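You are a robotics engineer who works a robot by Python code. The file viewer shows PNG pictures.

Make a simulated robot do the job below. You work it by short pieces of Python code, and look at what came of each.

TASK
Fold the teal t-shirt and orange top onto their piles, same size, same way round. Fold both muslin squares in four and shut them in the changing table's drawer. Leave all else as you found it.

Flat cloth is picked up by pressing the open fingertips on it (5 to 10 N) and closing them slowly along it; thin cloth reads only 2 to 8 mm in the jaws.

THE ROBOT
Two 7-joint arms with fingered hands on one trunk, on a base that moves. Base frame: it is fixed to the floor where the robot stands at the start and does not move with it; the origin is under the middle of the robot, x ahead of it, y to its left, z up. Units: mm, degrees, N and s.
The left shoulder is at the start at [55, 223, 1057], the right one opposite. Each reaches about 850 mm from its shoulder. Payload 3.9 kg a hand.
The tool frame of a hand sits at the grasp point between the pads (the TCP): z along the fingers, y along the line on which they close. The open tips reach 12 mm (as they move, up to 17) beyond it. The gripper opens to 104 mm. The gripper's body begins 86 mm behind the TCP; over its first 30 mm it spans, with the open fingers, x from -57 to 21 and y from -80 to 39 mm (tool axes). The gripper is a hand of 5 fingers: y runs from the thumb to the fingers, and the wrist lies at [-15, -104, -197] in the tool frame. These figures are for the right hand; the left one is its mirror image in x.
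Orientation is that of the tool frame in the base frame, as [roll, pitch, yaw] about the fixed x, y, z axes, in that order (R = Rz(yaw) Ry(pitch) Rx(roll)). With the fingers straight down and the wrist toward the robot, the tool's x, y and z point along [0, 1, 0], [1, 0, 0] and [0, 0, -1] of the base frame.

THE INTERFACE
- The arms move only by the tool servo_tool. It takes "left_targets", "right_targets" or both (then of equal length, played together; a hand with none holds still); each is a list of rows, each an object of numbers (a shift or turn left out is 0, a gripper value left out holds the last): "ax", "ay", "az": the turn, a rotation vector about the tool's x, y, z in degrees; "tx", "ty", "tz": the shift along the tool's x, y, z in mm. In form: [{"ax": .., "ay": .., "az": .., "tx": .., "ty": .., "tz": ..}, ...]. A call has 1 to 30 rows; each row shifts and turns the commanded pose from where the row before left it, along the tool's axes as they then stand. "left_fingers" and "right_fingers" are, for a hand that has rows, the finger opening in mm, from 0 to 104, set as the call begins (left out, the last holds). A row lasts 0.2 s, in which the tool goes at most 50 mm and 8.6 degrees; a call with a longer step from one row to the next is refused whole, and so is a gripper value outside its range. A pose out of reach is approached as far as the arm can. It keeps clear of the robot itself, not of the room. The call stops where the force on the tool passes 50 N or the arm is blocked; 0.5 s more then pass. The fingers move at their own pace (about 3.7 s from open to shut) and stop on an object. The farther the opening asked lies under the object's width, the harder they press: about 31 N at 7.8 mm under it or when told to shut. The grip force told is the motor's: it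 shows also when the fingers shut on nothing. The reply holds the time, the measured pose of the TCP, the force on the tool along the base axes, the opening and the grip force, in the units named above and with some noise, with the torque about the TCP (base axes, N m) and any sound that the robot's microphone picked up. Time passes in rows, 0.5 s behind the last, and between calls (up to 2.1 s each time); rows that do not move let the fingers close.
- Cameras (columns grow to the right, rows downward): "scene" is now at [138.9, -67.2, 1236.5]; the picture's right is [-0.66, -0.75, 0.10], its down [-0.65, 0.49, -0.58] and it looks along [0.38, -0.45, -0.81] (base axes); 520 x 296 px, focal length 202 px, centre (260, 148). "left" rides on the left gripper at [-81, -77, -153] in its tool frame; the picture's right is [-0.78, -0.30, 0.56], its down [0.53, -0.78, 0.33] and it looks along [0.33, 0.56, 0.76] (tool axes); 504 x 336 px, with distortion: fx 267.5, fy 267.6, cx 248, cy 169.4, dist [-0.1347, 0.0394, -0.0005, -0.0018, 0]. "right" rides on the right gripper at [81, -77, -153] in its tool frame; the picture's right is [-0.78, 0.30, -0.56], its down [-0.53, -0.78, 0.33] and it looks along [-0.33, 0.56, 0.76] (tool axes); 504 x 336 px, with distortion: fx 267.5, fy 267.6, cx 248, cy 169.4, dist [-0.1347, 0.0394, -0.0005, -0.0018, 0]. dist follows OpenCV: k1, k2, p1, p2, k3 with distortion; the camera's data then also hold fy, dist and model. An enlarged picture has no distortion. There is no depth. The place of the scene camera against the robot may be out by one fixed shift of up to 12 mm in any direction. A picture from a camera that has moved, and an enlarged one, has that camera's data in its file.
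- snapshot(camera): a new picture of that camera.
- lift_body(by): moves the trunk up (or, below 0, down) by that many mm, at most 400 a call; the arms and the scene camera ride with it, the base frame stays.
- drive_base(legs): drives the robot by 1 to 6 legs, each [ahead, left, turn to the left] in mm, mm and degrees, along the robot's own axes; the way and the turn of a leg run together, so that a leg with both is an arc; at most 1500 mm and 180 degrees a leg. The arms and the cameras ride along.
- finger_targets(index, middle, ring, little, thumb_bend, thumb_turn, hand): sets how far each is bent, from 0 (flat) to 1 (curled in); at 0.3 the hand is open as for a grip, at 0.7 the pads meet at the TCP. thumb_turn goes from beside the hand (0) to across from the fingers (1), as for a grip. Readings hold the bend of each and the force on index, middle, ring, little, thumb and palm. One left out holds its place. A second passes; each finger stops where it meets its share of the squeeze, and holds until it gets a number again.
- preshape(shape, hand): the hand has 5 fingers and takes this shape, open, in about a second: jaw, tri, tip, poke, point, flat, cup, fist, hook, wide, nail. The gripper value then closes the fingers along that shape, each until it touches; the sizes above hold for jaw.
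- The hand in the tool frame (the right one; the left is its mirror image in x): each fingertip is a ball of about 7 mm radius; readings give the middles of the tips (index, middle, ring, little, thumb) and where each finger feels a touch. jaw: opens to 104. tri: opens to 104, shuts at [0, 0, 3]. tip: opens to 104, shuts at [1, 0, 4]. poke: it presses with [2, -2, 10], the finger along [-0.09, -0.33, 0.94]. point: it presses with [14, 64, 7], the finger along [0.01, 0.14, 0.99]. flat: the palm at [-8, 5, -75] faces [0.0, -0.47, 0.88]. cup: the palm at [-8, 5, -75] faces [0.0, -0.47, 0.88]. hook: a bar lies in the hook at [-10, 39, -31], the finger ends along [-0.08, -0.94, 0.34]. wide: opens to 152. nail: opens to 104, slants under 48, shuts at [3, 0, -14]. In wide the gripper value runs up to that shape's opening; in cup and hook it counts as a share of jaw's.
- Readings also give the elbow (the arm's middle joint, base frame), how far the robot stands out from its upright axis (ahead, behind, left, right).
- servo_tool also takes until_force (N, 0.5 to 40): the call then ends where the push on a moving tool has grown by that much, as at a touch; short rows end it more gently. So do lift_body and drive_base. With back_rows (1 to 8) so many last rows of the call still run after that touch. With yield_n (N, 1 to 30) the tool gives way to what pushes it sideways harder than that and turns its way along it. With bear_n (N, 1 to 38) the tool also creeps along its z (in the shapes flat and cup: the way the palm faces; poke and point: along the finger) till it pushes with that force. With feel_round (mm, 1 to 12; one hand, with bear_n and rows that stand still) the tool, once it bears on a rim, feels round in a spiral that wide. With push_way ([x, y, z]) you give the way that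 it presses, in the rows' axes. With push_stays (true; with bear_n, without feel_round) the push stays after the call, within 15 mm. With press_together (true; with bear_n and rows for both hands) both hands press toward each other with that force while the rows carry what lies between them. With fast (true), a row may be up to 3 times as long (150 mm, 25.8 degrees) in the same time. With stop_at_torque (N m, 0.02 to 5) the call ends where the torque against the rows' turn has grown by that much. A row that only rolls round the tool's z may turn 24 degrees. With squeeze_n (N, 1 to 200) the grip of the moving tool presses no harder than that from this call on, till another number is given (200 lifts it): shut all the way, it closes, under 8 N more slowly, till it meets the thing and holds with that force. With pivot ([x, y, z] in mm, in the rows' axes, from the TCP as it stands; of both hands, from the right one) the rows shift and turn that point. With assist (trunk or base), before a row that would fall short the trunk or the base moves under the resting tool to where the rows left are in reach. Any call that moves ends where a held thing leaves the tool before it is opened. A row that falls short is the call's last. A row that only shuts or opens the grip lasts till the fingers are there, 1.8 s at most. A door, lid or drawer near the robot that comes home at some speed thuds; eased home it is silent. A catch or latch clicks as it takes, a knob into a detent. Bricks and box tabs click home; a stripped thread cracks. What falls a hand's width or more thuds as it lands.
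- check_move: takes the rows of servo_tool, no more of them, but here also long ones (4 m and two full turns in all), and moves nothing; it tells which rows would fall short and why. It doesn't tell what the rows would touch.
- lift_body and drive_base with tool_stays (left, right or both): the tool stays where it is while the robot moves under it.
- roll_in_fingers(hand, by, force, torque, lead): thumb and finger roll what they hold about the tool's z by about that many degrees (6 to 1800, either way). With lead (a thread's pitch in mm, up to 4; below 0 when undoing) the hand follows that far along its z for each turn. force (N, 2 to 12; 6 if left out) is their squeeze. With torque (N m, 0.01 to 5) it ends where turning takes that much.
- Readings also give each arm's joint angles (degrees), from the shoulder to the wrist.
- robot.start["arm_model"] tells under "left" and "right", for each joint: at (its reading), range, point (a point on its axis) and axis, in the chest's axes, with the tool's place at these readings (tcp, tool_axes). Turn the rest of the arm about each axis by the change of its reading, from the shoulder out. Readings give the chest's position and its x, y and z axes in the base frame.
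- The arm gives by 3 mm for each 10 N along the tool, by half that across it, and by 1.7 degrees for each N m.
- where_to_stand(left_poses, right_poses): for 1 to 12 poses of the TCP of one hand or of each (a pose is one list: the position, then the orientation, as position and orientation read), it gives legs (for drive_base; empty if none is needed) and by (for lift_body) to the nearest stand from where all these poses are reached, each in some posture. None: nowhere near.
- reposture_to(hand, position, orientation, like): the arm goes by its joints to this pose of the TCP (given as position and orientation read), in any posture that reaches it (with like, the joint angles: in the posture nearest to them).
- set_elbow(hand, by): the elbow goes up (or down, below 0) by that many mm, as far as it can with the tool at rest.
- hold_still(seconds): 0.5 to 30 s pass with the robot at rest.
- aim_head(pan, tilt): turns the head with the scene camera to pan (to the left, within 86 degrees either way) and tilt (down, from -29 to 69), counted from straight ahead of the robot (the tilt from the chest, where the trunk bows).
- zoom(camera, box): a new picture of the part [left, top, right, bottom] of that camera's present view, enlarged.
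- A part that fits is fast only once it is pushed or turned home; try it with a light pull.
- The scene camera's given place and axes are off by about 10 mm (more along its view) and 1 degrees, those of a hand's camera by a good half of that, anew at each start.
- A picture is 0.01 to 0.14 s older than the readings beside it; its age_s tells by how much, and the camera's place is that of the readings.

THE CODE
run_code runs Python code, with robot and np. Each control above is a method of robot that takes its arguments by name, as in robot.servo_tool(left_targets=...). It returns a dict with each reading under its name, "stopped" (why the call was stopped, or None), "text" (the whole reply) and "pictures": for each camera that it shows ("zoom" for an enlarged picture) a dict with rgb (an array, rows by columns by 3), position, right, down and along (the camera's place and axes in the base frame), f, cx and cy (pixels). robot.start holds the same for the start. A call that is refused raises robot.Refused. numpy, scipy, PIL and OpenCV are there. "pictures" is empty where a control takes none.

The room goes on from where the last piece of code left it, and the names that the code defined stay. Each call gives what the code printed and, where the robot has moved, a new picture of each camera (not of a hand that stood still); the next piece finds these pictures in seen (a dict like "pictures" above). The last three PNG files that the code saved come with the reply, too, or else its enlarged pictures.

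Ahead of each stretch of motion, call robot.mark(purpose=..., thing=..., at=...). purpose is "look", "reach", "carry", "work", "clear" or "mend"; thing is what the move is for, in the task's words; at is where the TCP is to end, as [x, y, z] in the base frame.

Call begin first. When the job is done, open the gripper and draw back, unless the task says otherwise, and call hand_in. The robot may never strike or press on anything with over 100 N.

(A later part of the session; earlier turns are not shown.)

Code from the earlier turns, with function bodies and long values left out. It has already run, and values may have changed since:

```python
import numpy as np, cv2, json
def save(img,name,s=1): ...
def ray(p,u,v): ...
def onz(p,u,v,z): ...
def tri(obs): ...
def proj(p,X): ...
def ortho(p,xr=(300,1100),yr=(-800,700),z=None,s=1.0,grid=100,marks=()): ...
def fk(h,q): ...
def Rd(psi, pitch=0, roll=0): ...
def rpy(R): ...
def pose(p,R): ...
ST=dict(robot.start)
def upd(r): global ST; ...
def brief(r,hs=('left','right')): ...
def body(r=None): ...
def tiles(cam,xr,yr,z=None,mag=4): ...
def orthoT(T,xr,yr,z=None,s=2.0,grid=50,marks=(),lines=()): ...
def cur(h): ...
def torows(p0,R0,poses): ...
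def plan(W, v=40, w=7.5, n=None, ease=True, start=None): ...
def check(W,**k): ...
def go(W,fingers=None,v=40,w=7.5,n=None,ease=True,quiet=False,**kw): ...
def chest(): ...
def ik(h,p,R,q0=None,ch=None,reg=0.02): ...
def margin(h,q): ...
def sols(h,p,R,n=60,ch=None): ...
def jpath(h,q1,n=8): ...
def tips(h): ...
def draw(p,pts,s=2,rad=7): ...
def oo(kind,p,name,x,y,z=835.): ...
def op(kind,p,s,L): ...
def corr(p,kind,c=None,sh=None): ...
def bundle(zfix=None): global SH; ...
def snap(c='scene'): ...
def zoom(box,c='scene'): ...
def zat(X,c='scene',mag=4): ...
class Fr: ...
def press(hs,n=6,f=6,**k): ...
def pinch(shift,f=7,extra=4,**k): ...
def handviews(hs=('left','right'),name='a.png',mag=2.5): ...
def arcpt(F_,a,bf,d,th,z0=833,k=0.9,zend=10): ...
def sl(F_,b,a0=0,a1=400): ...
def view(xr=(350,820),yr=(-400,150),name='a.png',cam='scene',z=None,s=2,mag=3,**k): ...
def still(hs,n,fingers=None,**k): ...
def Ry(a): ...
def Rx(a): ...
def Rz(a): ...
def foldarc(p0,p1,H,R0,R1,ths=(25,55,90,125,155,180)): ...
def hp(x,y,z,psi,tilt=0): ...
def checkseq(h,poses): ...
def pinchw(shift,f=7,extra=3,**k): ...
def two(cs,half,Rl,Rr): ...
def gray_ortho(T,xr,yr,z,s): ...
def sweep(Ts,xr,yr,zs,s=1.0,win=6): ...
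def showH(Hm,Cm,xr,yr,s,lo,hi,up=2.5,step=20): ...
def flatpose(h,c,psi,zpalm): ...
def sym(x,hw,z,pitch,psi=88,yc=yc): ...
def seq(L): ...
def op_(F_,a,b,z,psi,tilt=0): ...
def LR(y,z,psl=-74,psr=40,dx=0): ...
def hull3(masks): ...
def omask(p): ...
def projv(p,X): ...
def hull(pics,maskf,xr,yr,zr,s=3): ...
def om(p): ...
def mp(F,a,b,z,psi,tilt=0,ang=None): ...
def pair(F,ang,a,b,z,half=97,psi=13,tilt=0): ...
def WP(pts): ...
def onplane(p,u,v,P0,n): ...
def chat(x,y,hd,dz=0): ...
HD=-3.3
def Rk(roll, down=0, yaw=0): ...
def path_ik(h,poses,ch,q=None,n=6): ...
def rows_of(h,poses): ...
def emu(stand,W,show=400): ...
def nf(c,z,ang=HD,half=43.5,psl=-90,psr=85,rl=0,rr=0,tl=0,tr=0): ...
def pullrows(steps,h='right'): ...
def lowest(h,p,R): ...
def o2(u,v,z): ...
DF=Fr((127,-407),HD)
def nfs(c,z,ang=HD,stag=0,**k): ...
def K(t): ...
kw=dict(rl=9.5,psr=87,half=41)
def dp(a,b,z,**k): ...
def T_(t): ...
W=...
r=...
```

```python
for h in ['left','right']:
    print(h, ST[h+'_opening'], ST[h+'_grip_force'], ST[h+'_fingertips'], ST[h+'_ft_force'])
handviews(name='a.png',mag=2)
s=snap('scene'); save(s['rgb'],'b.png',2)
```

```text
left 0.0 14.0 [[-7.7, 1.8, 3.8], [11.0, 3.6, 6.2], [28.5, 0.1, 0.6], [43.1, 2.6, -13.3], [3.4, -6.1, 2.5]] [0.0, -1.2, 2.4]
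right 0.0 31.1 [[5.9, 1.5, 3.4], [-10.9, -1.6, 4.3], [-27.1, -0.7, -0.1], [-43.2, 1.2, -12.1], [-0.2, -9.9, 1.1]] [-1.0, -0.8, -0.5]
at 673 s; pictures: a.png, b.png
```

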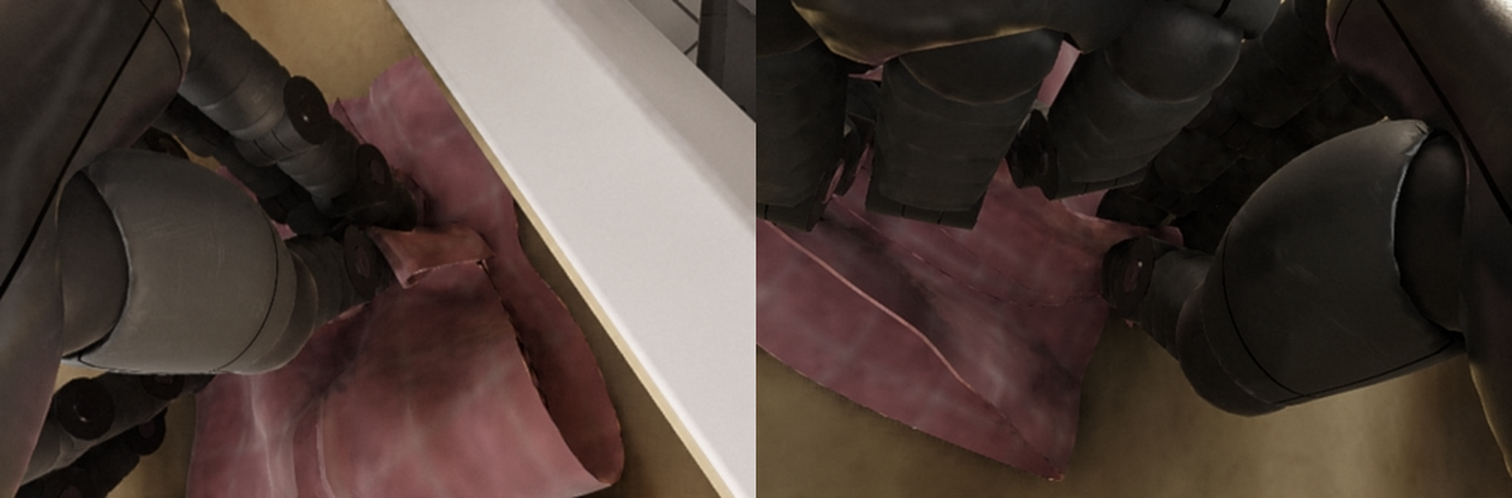

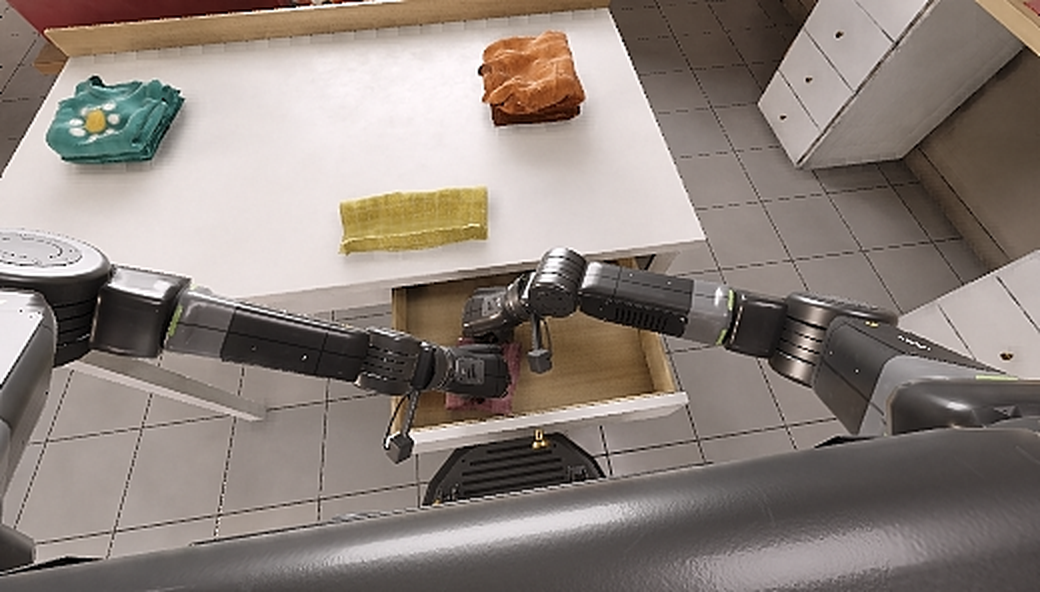

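```python
ax=np.array([0.22,0.975,0])
pl,Rl=cur('left');pr,Rr=cur('right')
robot.mark(purpose='clear',thing='pink muslin square',at=(pl-20*ax+[0,0,90]).round().tolist())
def openw(shift,op,dz=-2,extra=1,**k):
    n=max(int(np.ceil(op[h]/5.6)) for h in shift);a={}
    for h in shift:
        m=int(np.ceil(op[h]/5.6));t=cur(h)[1].T@np.r_[shift[h][:2],dz]/m
        a[h+'_targets']=[{'tx':float(t[0]),'ty':float(t[1]),'tz':float(t[2])}]*m+[{}]*(n-m+extra);a[h+'_fingers']=op[h]
    r=upd(robot.servo_tool(**a,**k));brief(r,list(shift))
    for h in shift: print('  ',h,r[h+'_finger forces'],r[h+'_fingertips'])
    return r
r=openw({'left':-20*ax,'right':-17*ax},{'left':42,'right':36})
handviews(name='a.png',mag=1.6)
```

```text
t=675.7 stop=None
 l p=[186.3, -357.2, 715.7] o=[179.9, -9.5, -13.0] F=[0.0, -0.8, 0.6] open=41.2 gf=0.2 q=[65, 26, -125, 108, 24, -24, 18] el=[246.0, -3.0, 1080.0]
 r p=[266.9, -372.2, 716.1] o=[-179.7, 0.0, 164.2] F=[-0.7, -0.6, -0.2] open=35.7 gf=0.1 q=[33, 31, -74, 98, 52, -45, -19] el=[96.0, -727.0, 980.0]
 left joints allow a turn about the tool's z of: [20.0, -120.0]
 right joints allow a turn about the tool's z of: [90.0, -180.0]
   left [0.0, 0.0, 0.0, 0.0, 0.1, 0.0] [[-6.6, 27.7, 4.0], [11.0, 28.1, 3.7], [27.5, 27.8, 0.2], [42.2, 30.0, -12.1], [0.5, -29.3, 3.3]]
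   right [0.0, 0.0, 0.1, 0.1, 0.0, 0.0] [[6.7, 25.3, 3.6], [-11.4, 25.6, 4.1], [-26.8, 24.6, 0.1], [-42.1, 27.6, -12.4], [0.8, -25.9, 3.1]]
at 676 s; pictures: scene, right, left, a.png
```

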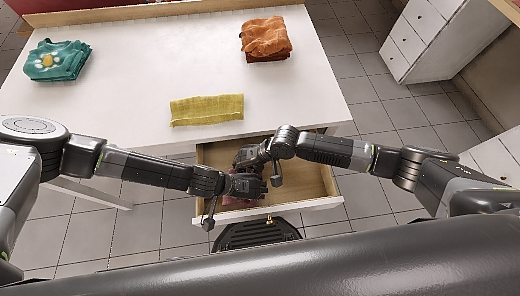

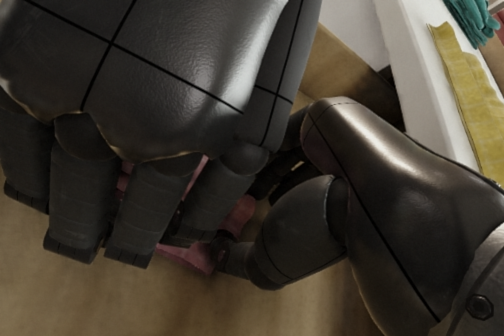

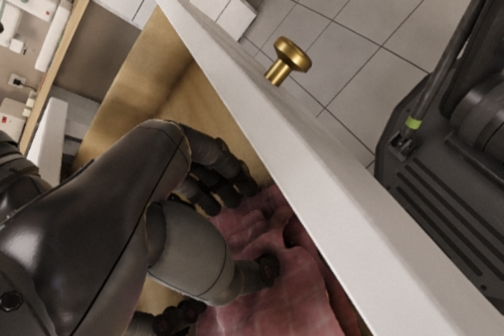

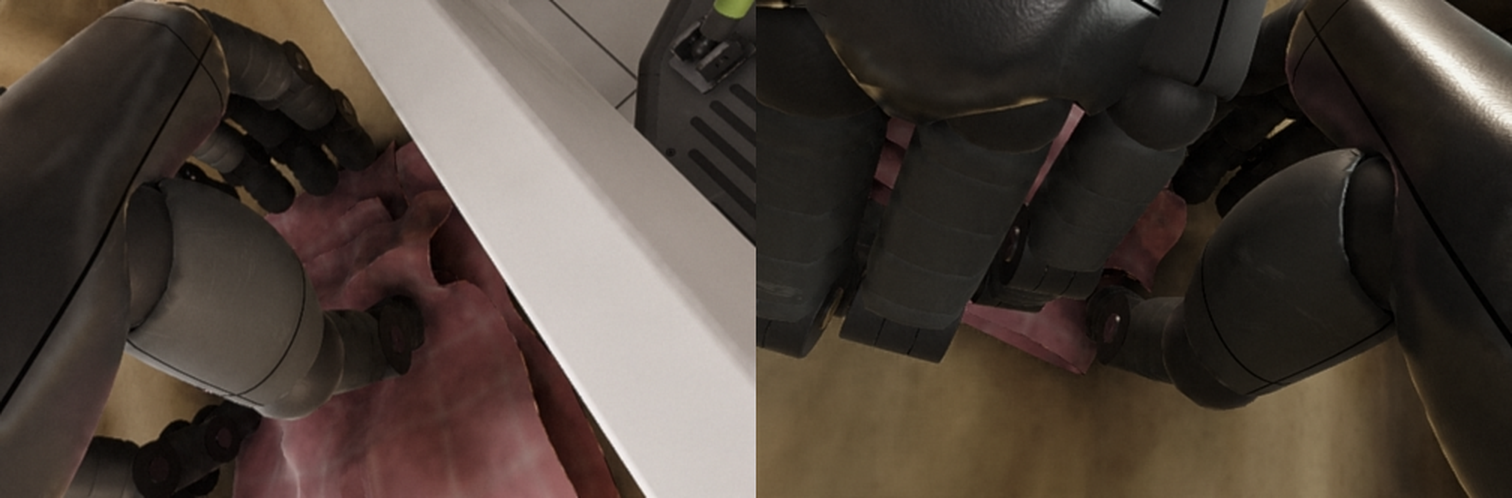

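```python
pl,Rl=cur('left');pr,Rr=cur('right')
A1=((pl+[0,0,50],Rl),(pr+[0,0,50],Rr))
A2=nf((275,-372),862,-8,**kw)
A3=nf((400,-368),905,-4.5,**kw)
W={'left':[A1[0],A2[0],A3[0]],'right':[A1[1],A2[1],A3[1]]}
r=check(W,v=35)
```

```text
10 rows: every row is in reach
left fingertips at the last pose, as now bent (base frame): [[352.0, -392.0, 900.0], [368.0, -393.0, 903.0], [385.0, -394.0, 910.0], [396.0, -397.0, 924.0], [362.0, -335.0, 902.0]]
right fingertips at the last pose, as now bent (base frame): [[438.0, -347.0, 901.0], [455.0, -350.0, 901.0], [471.0, -352.0, 905.0], [486.0, -352.0, 917.0], [437.0, -399.0, 902.0]]
at 676 s; pictures: scene
```

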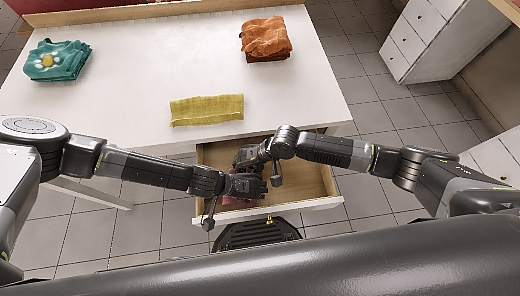

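```python
A1=((pl+[0,0,70],Rl),(pr+[0,0,70],Rr))
A2=nf((262,-368),868,-8,**kw)
A3=nf((420,-360),905,-4.5,**kw)
W={'left':[A1[0],A2[0],A3[0]],'right':[A1[1],A2[1],A3[1]]}
r=check(W,v=35)
if 'every row' in r['text']:
    r=go(W,v=32)
    z1=zat(np.array([225,-335,705.]),'scene',4); save(z1['rgb'],'a.png',2)
    view((100,400),(-480,-180),'b.png',z=706,s=3)
```

```text
12 rows: every row is in reach
left fingertips at the last pose, as now bent (base frame): [[372.0, -384.0, 900.0], [388.0, -385.0, 903.0], [404.0, -387.0, 910.0], [416.0, -389.0, 924.0], [382.0, -328.0, 902.0]]
right fingertips at the last pose, as now bent (base frame): [[458.0, -339.0, 901.0], [475.0, -342.0, 901.0], [491.0, -344.0, 905.0], [506.0, -344.0, 917.0], [458.0, -391.0, 902.0]]
t=678.9 stop=None
 l p=[378.9, -356.0, 904.6] o=[-180.0, -9.6, -4.5] F=[-0.2, -0.8, 0.7] open=41.2 gf=0.1 q=[99, 27, -123, 101, 104, -22, -33] el=[278.0, -3.0, 1254.0]
 r p=[460.6, -364.4, 905.5] o=[179.9, -0.1, 172.1] F=[-0.5, -0.8, -0.2] open=35.7 gf=0.0 q=[62, 17, -62, 71, 83, -69, -43] el=[224.0, -660.0, 1077.0]
 left joints allow a turn about the tool's z of: [90.0, 0.0]
 right joints allow a turn about the tool's z of: [90.0, -50.0]
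at 679 s; pictures: scene, right, left, a.png, b.png
```

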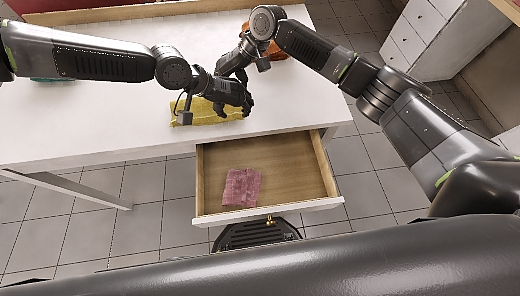

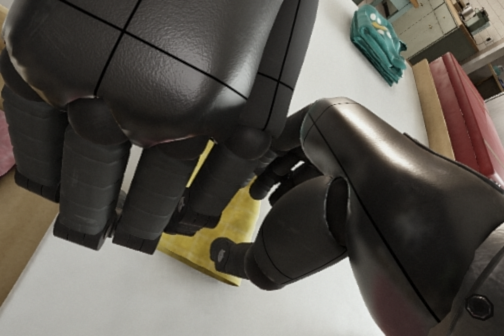

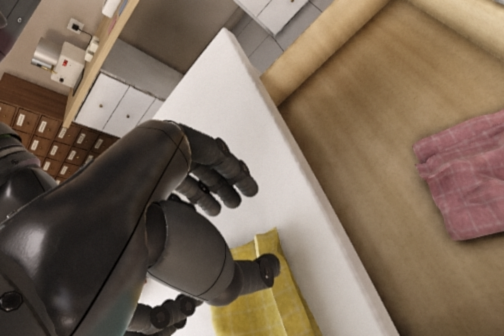

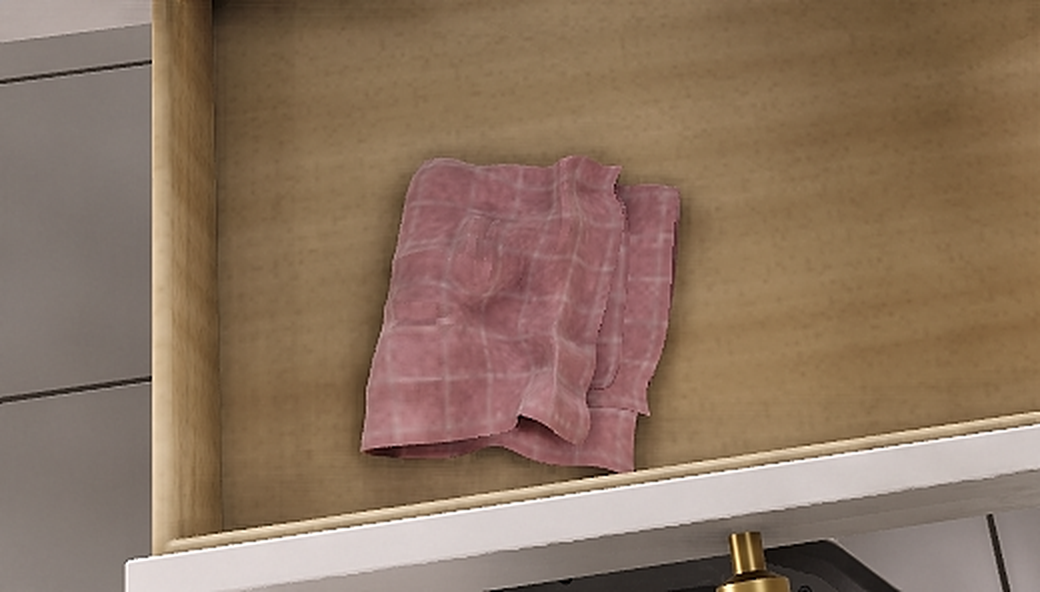

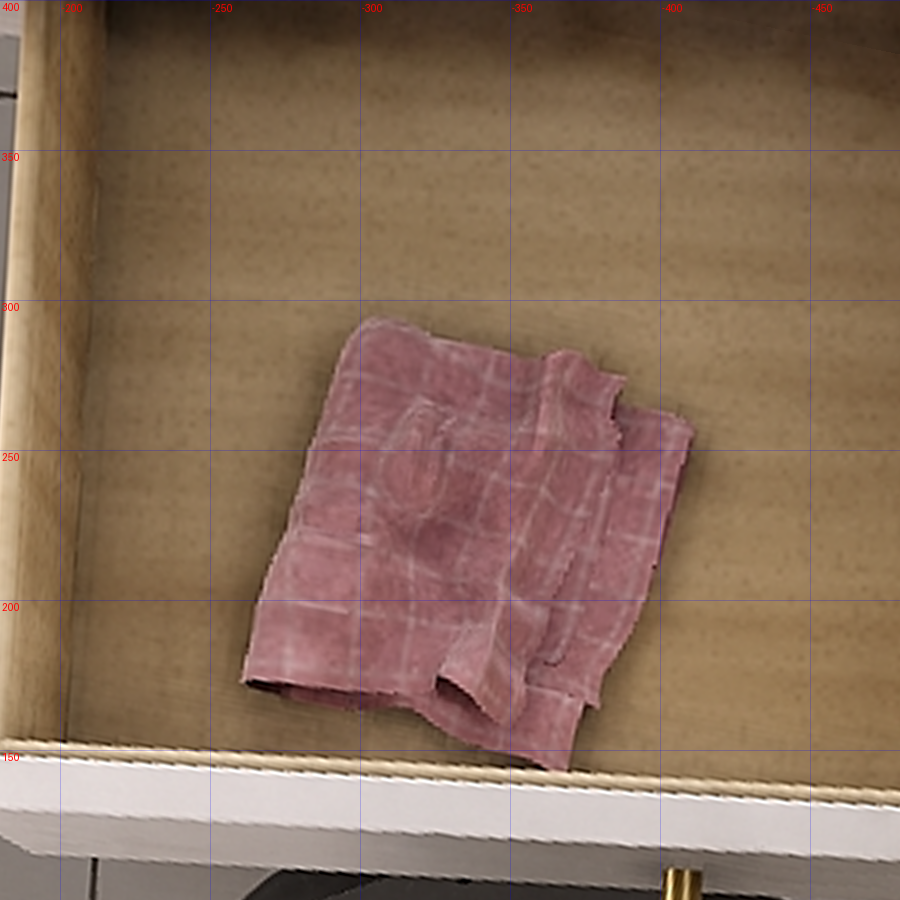

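```python
z1=zat(np.array([225,-345,708.]),'left',3); save(z1['rgb'],'a.png',2)
z2=zat(np.array([430,-380,823.]),'left',3.5); z3=zat(np.array([490,-390,823.]),'right',3.5)
save(np.hstack([z2['rgb'],z3['rgb']]),'b.png',1.6)
z4=zat(np.array([225,-340,705.]),'scene',6); save(z4['rgb'],'c.png',2)
```

```text
at 679 s; pictures: a.png, b.png, c.png
```

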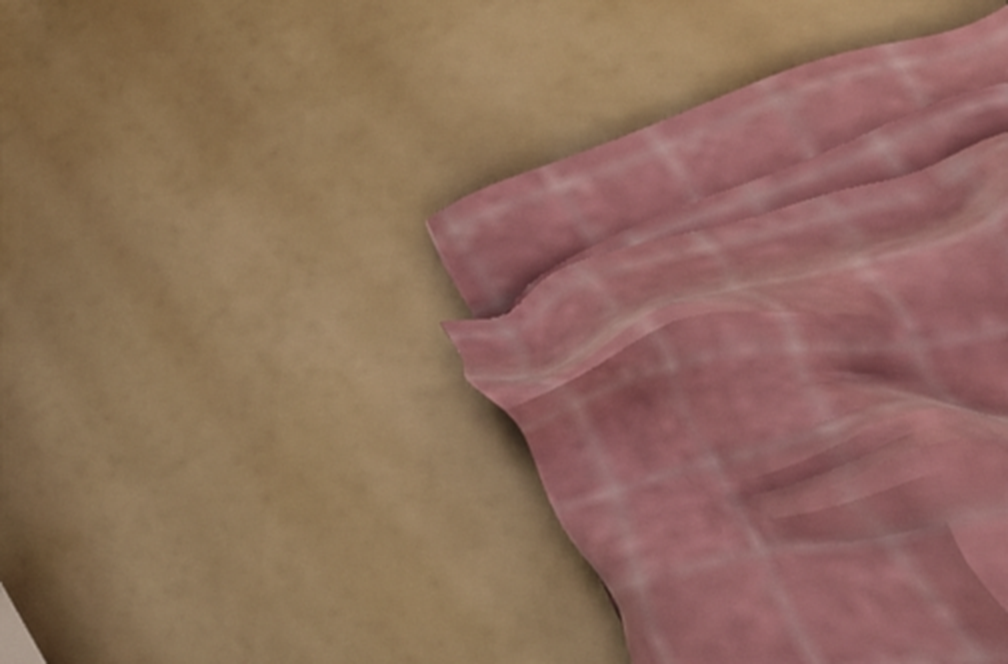

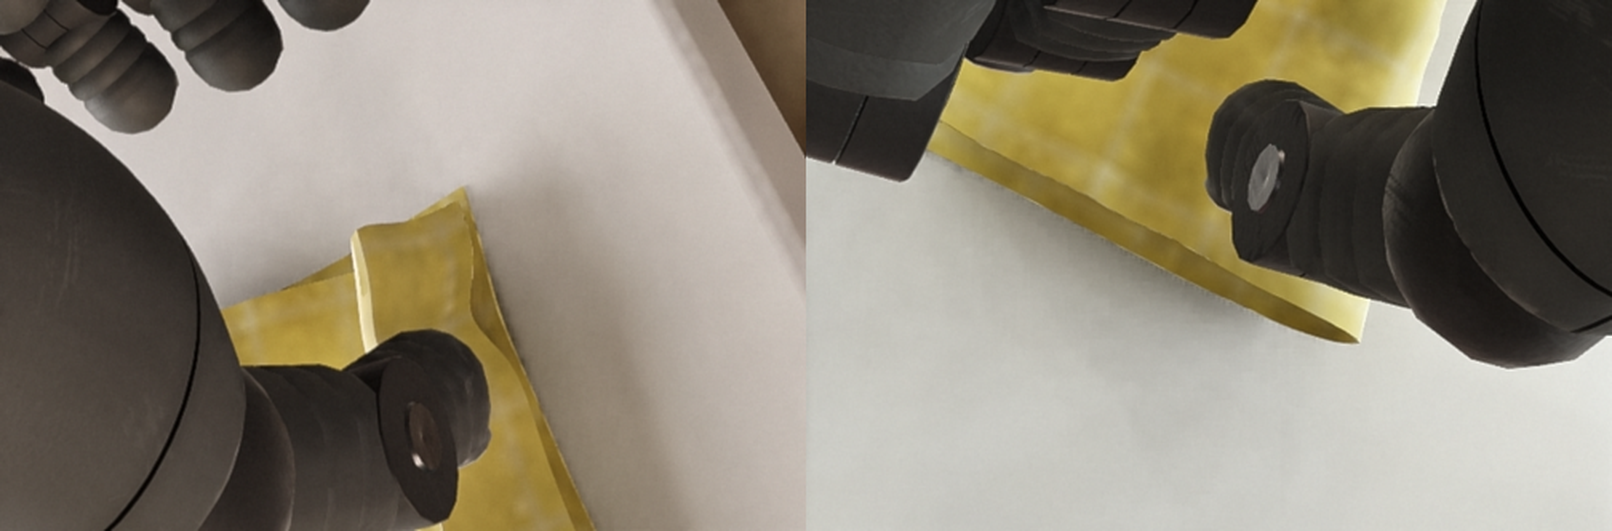

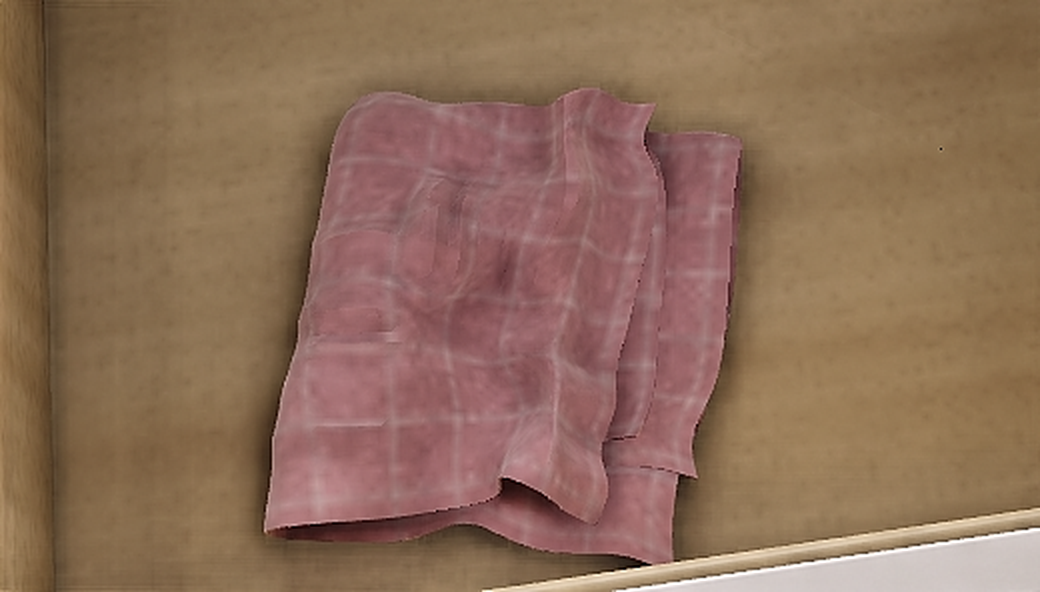

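```python
def pz(pic,uv,z): return onz(pic,uv[0],uv[1],z) if False else None
for name,pic,pts in [('L',z2,[(466,186),(410,218),(352,255),(283,288),(463,203),(385,224),(355,231),(352,274),(226,305)]),('R',z3,[(1360-806,344),(1200-806,283),(1050-806,210),(930-806,153),(1200-806,258),(1050-806,182),(940-806,122)])]:
    for uv in pts:
        u,v=uv[0]/1.6,uv[1]/1.6
        try:
            print(name,uv,np.round(onz(pic,u,v,823),1),np.round(onz(pic,u,v,828),1))
        except Exception as e:
            print(name,uv,np.round(onz(pic,(u,v),823),1),np.round(onz(pic,(u,v),828),1))
```

```text
L (466, 186) [ 409.4 -382.7  823. ] [ 406.5 -380.3  828. ]
L (410, 218) [ 424.1 -384.7  823. ] [ 420.8 -382.2  828. ]
L (352, 255) [ 440.5 -386.2  823. ] [ 436.8 -383.7  828. ]
L (283, 288) [ 460.2 -390.2  823. ] [ 456.1 -387.5  828. ]
L (463, 203) [ 411.6 -380.3  823. ] [ 408.6 -377.9  828. ]
L (385, 224) [ 430.1 -387.1  823. ] [ 426.7 -384.5  828. ]
L (355, 231) [ 437.6 -390.   823. ] [ 434.  -387.4  828. ]
L (352, 274) [ 442.2 -383.   823. ] [ 438.5 -380.5  828. ]
L (226, 305) [ 476.8 -395.5  823. ] [ 472.3 -392.8  828. ]
R (554, 344) [ 522.3 -398.2  823. ] [ 519.2 -398.8  828. ]
R (394, 283) [ 488.2 -395.8  823. ] [ 485.8 -396.5  828. ]
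R (244, 210) [ 458.5 -391.4  823. ] [ 456.8 -392.2  828. ]
R (124, 153) [ 436.6 -388.4  823. ] [ 435.4 -389.2  828. ]
R (394, 258) [ 487.1 -391.9  823. ] [ 484.7 -392.7  828. ]
R (244, 182) [ 457.1 -387.2  823. ] [ 455.4 -388.1  828. ]
R (134, 122) [ 436.5 -383.4  823. ] [ 435.2 -384.4  828. ]
at 679 s; pictures: none, as the robot has not moved
```

```python
ang=-7
(pl0,Rl),(pr0,Rr)=nf((468,-362),845,ang,**kw)
li=np.array([-6.6,25.6,4.0]); rt=np.array([0.8,-25.9,3.1])
pl=np.array([420.5,-385.3,0])-Rl@li; pr=np.array([504.5,-398.3,0])-Rr@rt
pl[2]=pr[2]=846
print(pl,pr,np.linalg.norm(pl-pr), 'left thumb',pl+Rl@[0.5,-27,3.3],'right index',pr+Rr@[6.7,25.3,3.6],'middle',pr+Rr@[-11.4,25.6,4.1])
W={'left':[(pl+[-8,0,25],Rl),(pl,Rl)],'right':[(pr+[-8,0,25],Rr),(pr,Rr)]}
r=check(W,v=25)
if 'every row' in r['text']:
    robot.mark(purpose='reach',thing='yellow muslin square',at=[float(pl[0]),float(pl[1]),834.])
    r=go(W,{'left':37},v=22)
    handviews(name='a.png',mag=3)
    for h in ['left','right']:
        p,R=cur(h); print(h,(p+np.array(ST[h+'_fingertips'])@R.T).round(1).tolist())
```

```text
[ 429.42554998 -360.6036682   846.        ] [ 509.785334   -372.93239774  846.        ] 81.30001512794199 left thumb [ 433.74608655 -333.9313981   842.82778132] right index [ 507.58042095 -346.8533188   842.4       ] middle [ 525.45753574 -349.70090849  841.9       ]
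4 rows: every row is in reach
left fingertips at the last pose, as now bent (base frame): [[421.0, -388.0, 841.0], [438.0, -390.0, 844.0], [454.0, -392.0, 851.0], [465.0, -395.0, 865.0], [434.0, -332.0, 843.0]]
right fingertips at the last pose, as now bent (base frame): [[508.0, -348.0, 841.0], [525.0, -350.0, 841.0], [541.0, -353.0, 845.0], [556.0, -354.0, 857.0], [506.0, -399.0, 842.0]]
t=681.1 stop=None
 l p=[429.9, -361.3, 846.8] o=[-180.0, -9.3, -6.9] F=[0.2, -1.0, 0.2] open=37.8 gf=0.0 q=[84, 24, -113, 82, 114, -30, -56] el=[284.0, -23.0, 1181.0]
 r p=[510.5, -373.4, 845.8] o=[179.9, 0.1, 170.3] F=[-0.5, -0.7, -0.5] open=35.7 gf=0.1 q=[62, 8, -61, 48, 84, -65, -59] el=[234.0, -612.0, 1073.0]
 left joints allow a turn about the tool's z of: [90.0, -10.0]
 right joints allow a turn about the tool's z of: [90.0, -20.0]
left [[421.8, -386.0, 841.4], [438.3, -387.9, 844.4], [454.6, -391.4, 851.5], [465.8, -394.7, 865.6], [432.9, -335.9, 843.4]]
right [[508.2, -347.3, 842.2], [526.1, -350.1, 841.8], [541.1, -353.7, 845.8], [556.6, -353.3, 858.3], [505.4, -398.8, 842.7]]
at 681 s; pictures: scene, right, left, a.png
```

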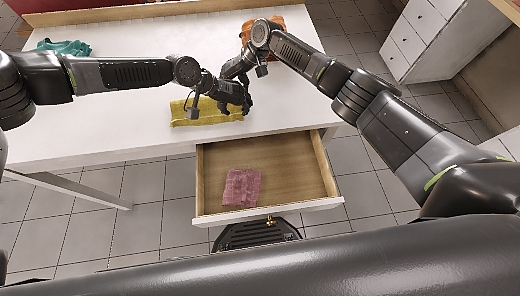

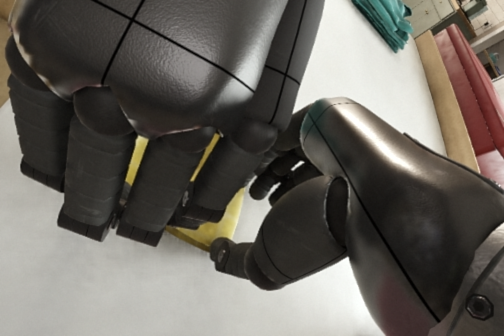

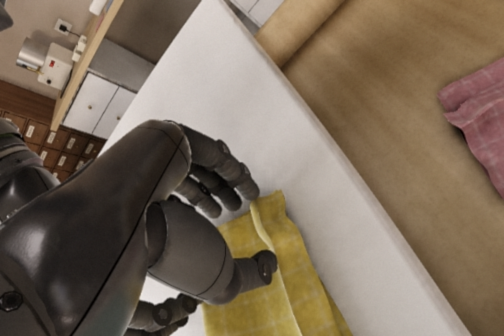

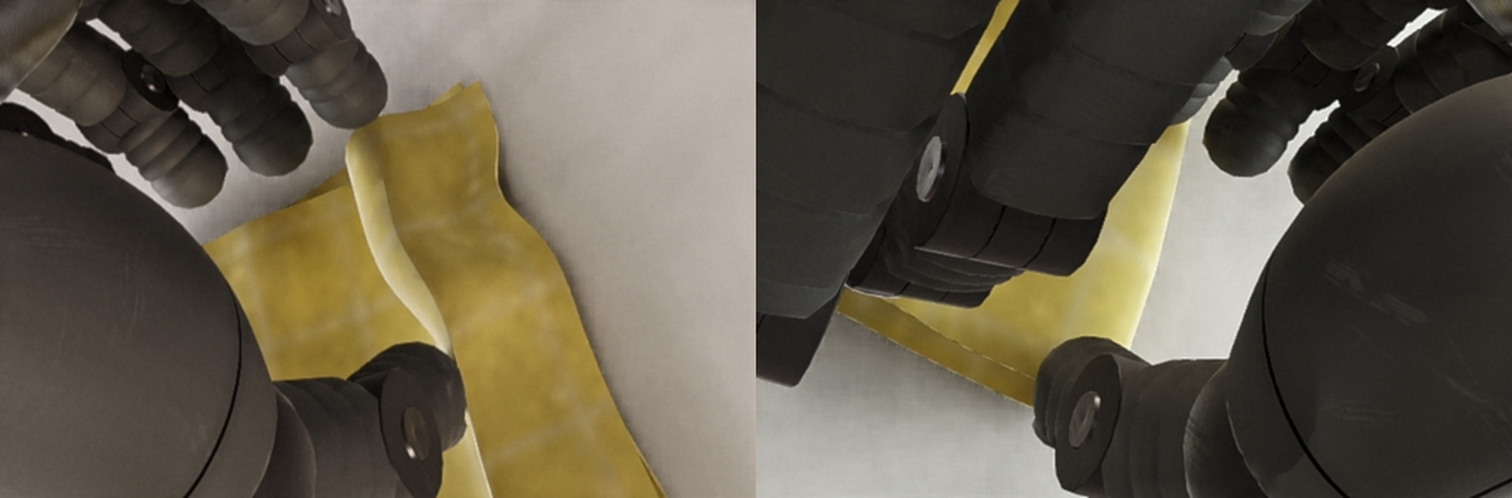

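```python
import cv2
ims=[];PP={}
for h,idx in [('left',[0,1,4]),('right',[0,1,4])]:
    p,R=cur(h); tips=p+np.array(ST[h+'_fingertips'])@R.T
    e=tips[0 if h=='left' else 4].copy(); e[2]=826
    pic=zat(e,h,5); PP[h]=pic; im=cv2.resize(pic['rgb'],None,fx=1.6,fy=1.6,interpolation=cv2.INTER_CUBIC).copy()
    for i in idx:
        t=tips[i].copy(); t[2]=823
        pts=np.array([proj(pic,t+7*np.array([np.cos(a),np.sin(a),0])) for a in np.linspace(0,2*np.pi,24)])*1.6
        cv2.polylines(im,[pts.astype(np.int32)],True,(255,0,0),1)
        c=(np.array(proj(pic,t))*1.6).astype(int); cv2.circle(im,tuple(c.tolist()),3,(255,0,0),-1)
    ims.append(im)
save(np.hstack(ims),'a.png',1)
```

```text
at 681 s; pictures: a.png
```

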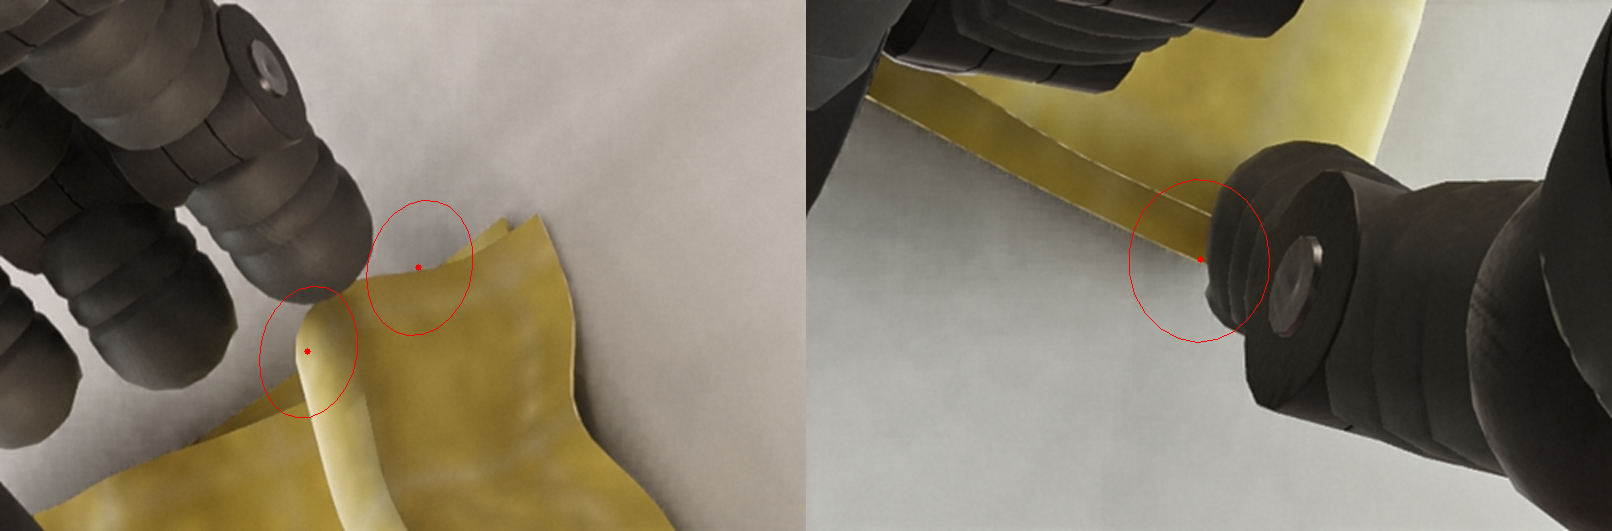

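```python
pl,Rl=cur('left');pr,Rr=cur('right')
ax=np.array([np.sin(np.radians(7)),np.cos(np.radians(7)),0])
tl=np.array([pl[0],pl[1],835.5])+0.5*ax; tr_=np.array([pr[0],pr[1],835.0])+0.5*ax
r=go({'left':[(tl,Rl)],'right':[(tr_,Rr)]},v=8,quiet=True)
r=press(['left','right'],n=7,f=9)
handviews(name='a.png',mag=3)
```

```text
t=684.0 stop=None
 l p=[430.1, -361.7, 832.9] o=[179.4, -9.3, -6.8] F=[-1.5, 1.4, 9.6] open=37.7 gf=0.1 q=[82, 23, -112, 79, 114, -30, -58] el=[282.0, -25.0, 1165.0]
 r p=[511.0, -372.1, 831.7] o=[179.6, 0.2, 170.3] F=[-1.3, -1.0, 8.3] open=36.0 gf=5.9 q=[61, 7, -60, 44, 84, -64, -62] el=[233.0, -603.0, 1069.0]
 left_mean force: [-1.6, 0.29, 7.36]
 left_touch: [[-9.9, 25.4, 11.7], None, None, None, None]
 right_mean force: [-0.81, -1.48, 6.95]
 right_touch: [None, None, None, None, [4.6, -28.5, 12.1]]
 left joints allow a turn about the tool's z of: [90.0, -10.0]
 right joints allow a turn about the tool's z of: [90.0, -10.0]
   left [8.9, 0.0, 0.1, 0.0, 0.0, 0.0] [[-5.1, 24.1, 3.7], [11.0, 25.4, 4.2], [28.5, 26.9, -0.1], [42.2, 28.8, -12.1], [0.1, -27.4, 3.7]]
   right [0.2, 0.0, 0.1, 0.1, 1.8, 0.1] [[6.0, 24.5, 3.6], [-11.4, 25.6, 4.1], [-27.5, 22.9, -0.2], [-42.6, 25.3, -11.9], [-0.6, -25.3, 2.9]]
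at 684 s; pictures: scene, right, left, a.png
```

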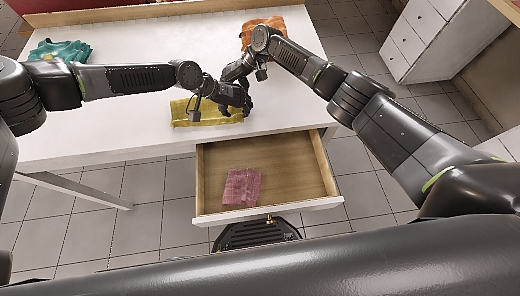

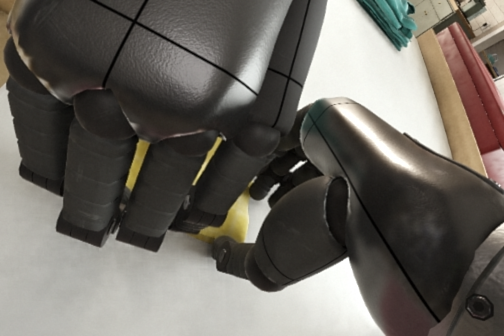

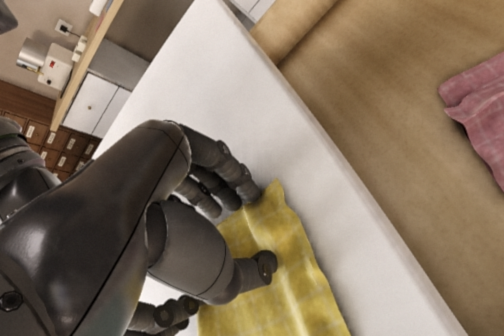

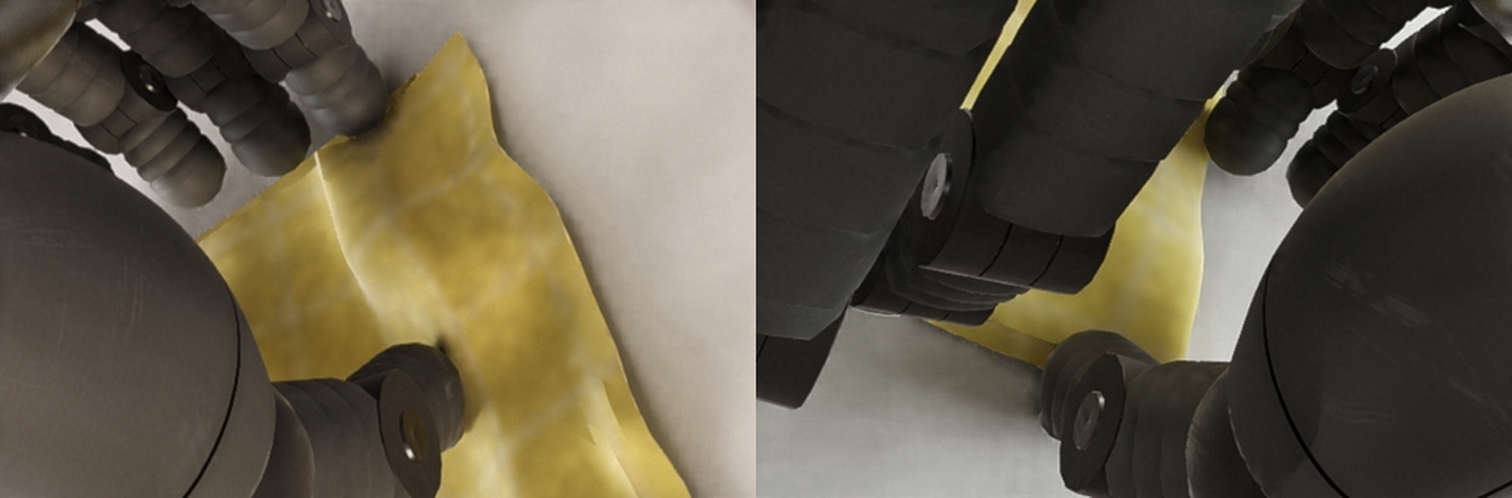

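```python
r=pinchw({'left':19*ax,'right':18*ax},f=9)
handviews(name='a.png',mag=3)
pl,Rl=cur('left');pr,Rr=cur('right')
robot.mark(purpose='work',thing='yellow muslin square',at=[float(pl[0]),float(pl[1]+10),868.])
r=go({'left':[(pl+[0,0,35]+8*ax,Rl)],'right':[(pr+[0,0,35]+8*ax,Rr)]},v=10)
handviews(name='b.png',mag=2)
```

```text
t=686.9 stop=None
 l p=[433.6, -343.8, 833.4] o=[179.7, -9.5, -6.8] F=[1.3, -2.7, 8.0] open=0.0 gf=30.2 q=[81, 26, -111, 80, 114, -31, -60] el=[277.0, -11.0, 1165.0]
 r p=[512.8, -353.1, 832.4] o=[179.5, 0.1, 170.4] F=[-3.1, -1.2, 9.5] open=3.6 gf=31.5 q=[62, 4, -60, 41, 84, -63, -62] el=[237.0, -586.0, 1072.0]
 left_mean force: [0.22, -2.8, 8.83]
 left_touch: [[-10.7, 4.9, 12.0], None, None, None, None]
 right_mean force: [-1.07, -2.22, 10.04]
 left joints allow a turn about the tool's z of: [90.0, -10.0]
 right joints allow a turn about the tool's z of: [90.0, -10.0]
   left [2.7, 0.0, 0.0, 0.0, 0.1, 0.1] [[-6.0, 3.1, 4.3], [10.7, 3.0, 4.4], [27.9, 0.8, -0.1], [43.2, 2.4, -12.7], [2.9, -8.1, 3.0]]
   right [0.0, 0.0, 0.0, 0.0, 0.0, 0.0] [[5.6, 11.5, 3.2], [-10.5, 5.5, 1.7], [-29.1, 3.3, 0.1], [-42.6, 6.6, -12.4], [0.9, 0.1, -0.7]]
t=689.2 stop=None
 l p=[434.0, -334.4, 861.9] o=[180.0, -9.3, -6.9] F=[0.2, -0.6, 0.3] open=0.0 gf=14.2 q=[85, 28, -110, 84, 113, -34, -57] el=[275.0, 3.0, 1183.0]
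 r p=[514.3, -347.1, 861.1] o=[179.9, 0.1, 170.3] F=[-0.5, -0.6, -0.6] open=1.0 gf=30.8 q=[64, 5, -60, 46, 83, -66, -57] el=[240.0, -593.0, 1080.0]
 left joints allow a turn about the tool's z of: [90.0, -10.0]
 right joints allow a turn about the tool's z of: [90.0, -10.0]
at 689 s; pictures: scene, right, left, a.png, b.png
```

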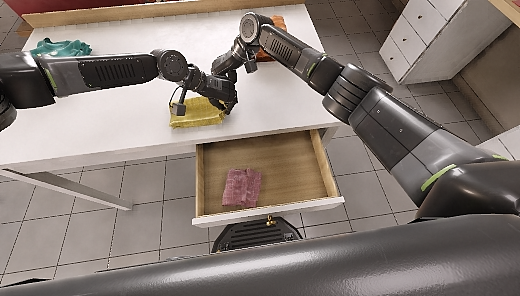

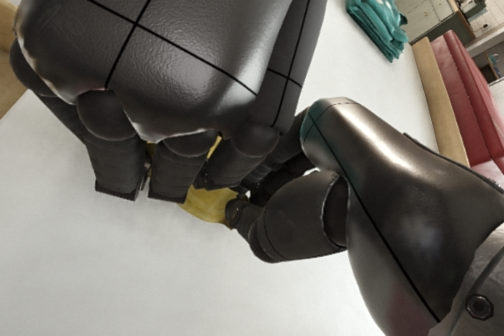

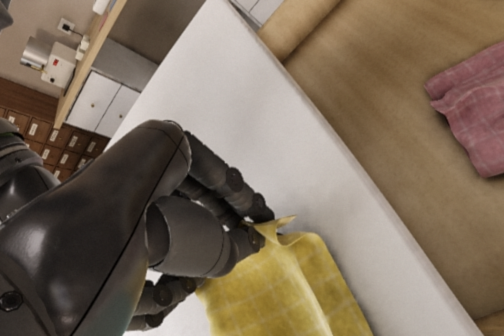

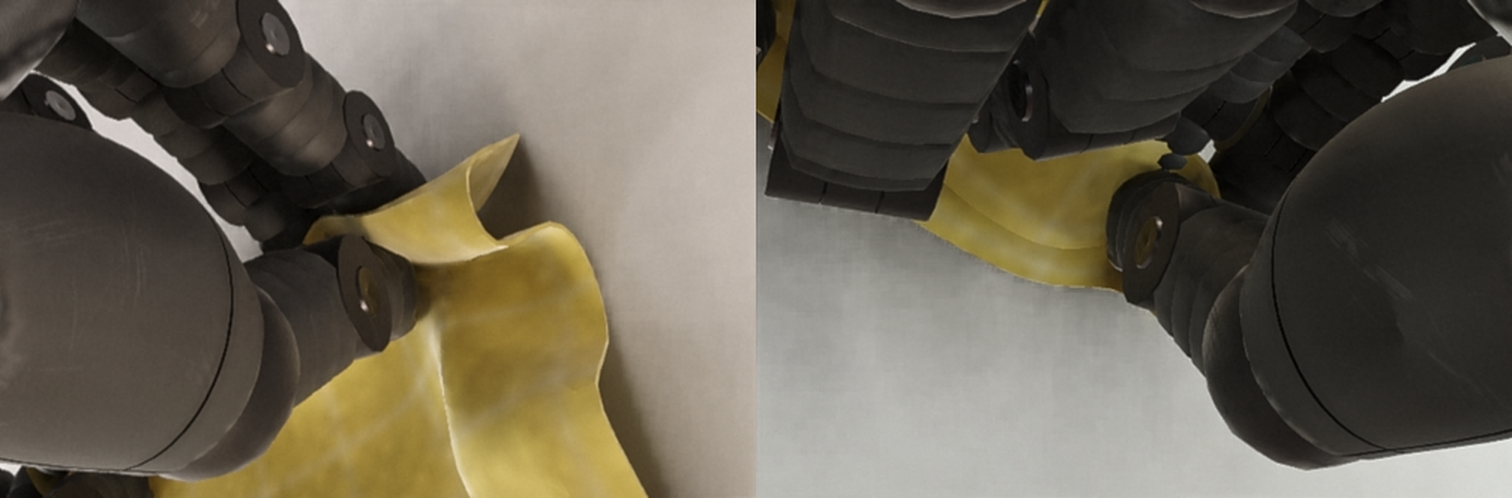

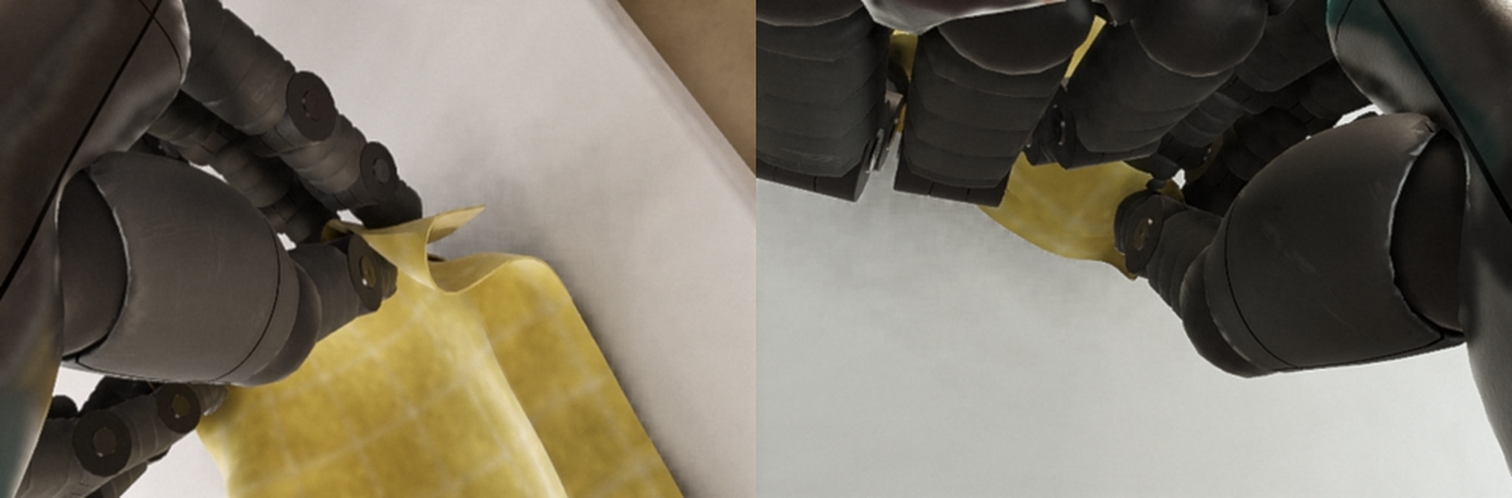

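```python
z4=zat(np.array([440,-320,840.]),'scene',6); save(z4['rgb'],'a.png',2)
p,R=cur('left'); z5=zat(p+[-12,0,-8],'left',6); p,R=cur('right'); z6=zat(p+[-25,0,-8],'right',4)
save(np.hstack([z5['rgb'],z6['rgb']]),'b.png',1.6)
```

```text
at 689 s; pictures: a.png, b.png
```

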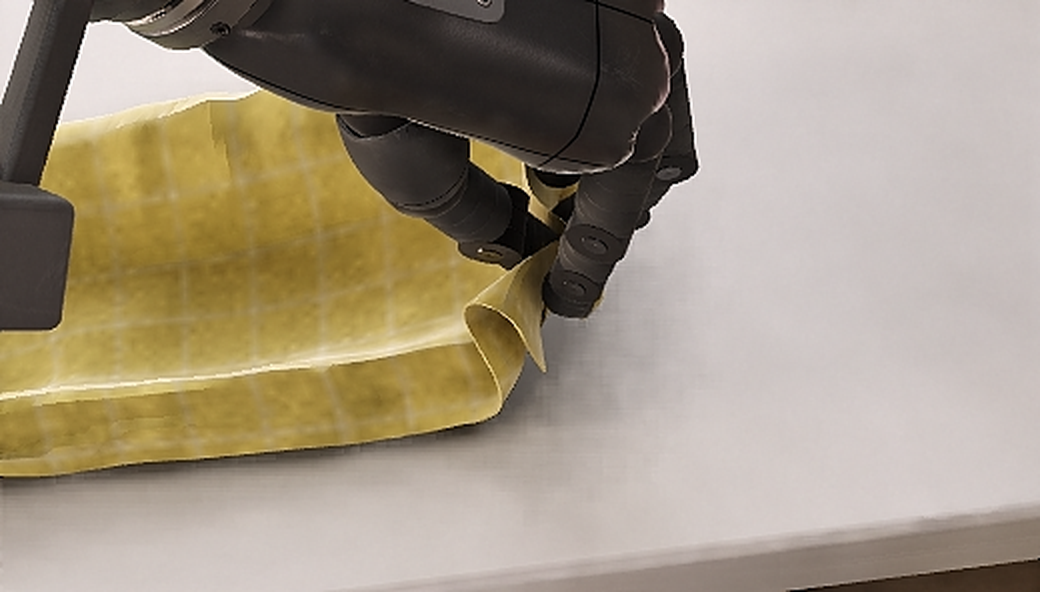

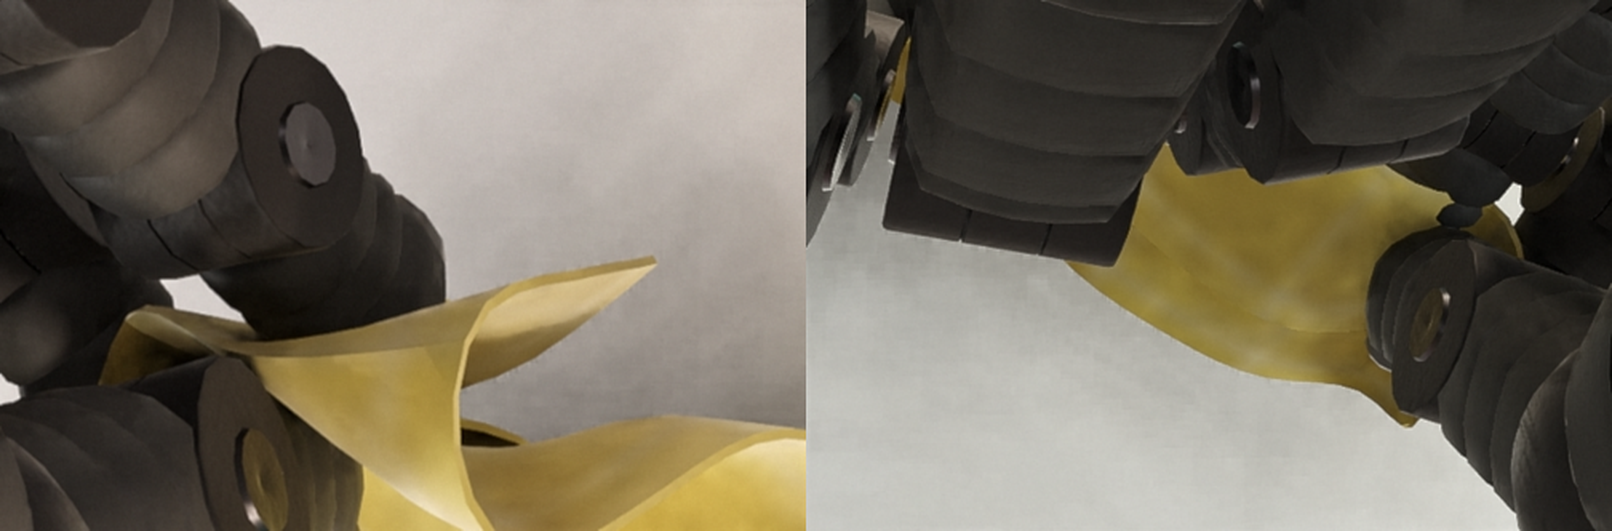

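```python
im=view((360,600),(-420,-90),'a.png',z=824,s=4,mag=6)
p,R=cur('left'); z5=zat(p+[-5,10,-25],'left',2.5); save(z5['rgb'],'b.png',2)
```

```text
at 689 s; pictures: a.png, b.png
```

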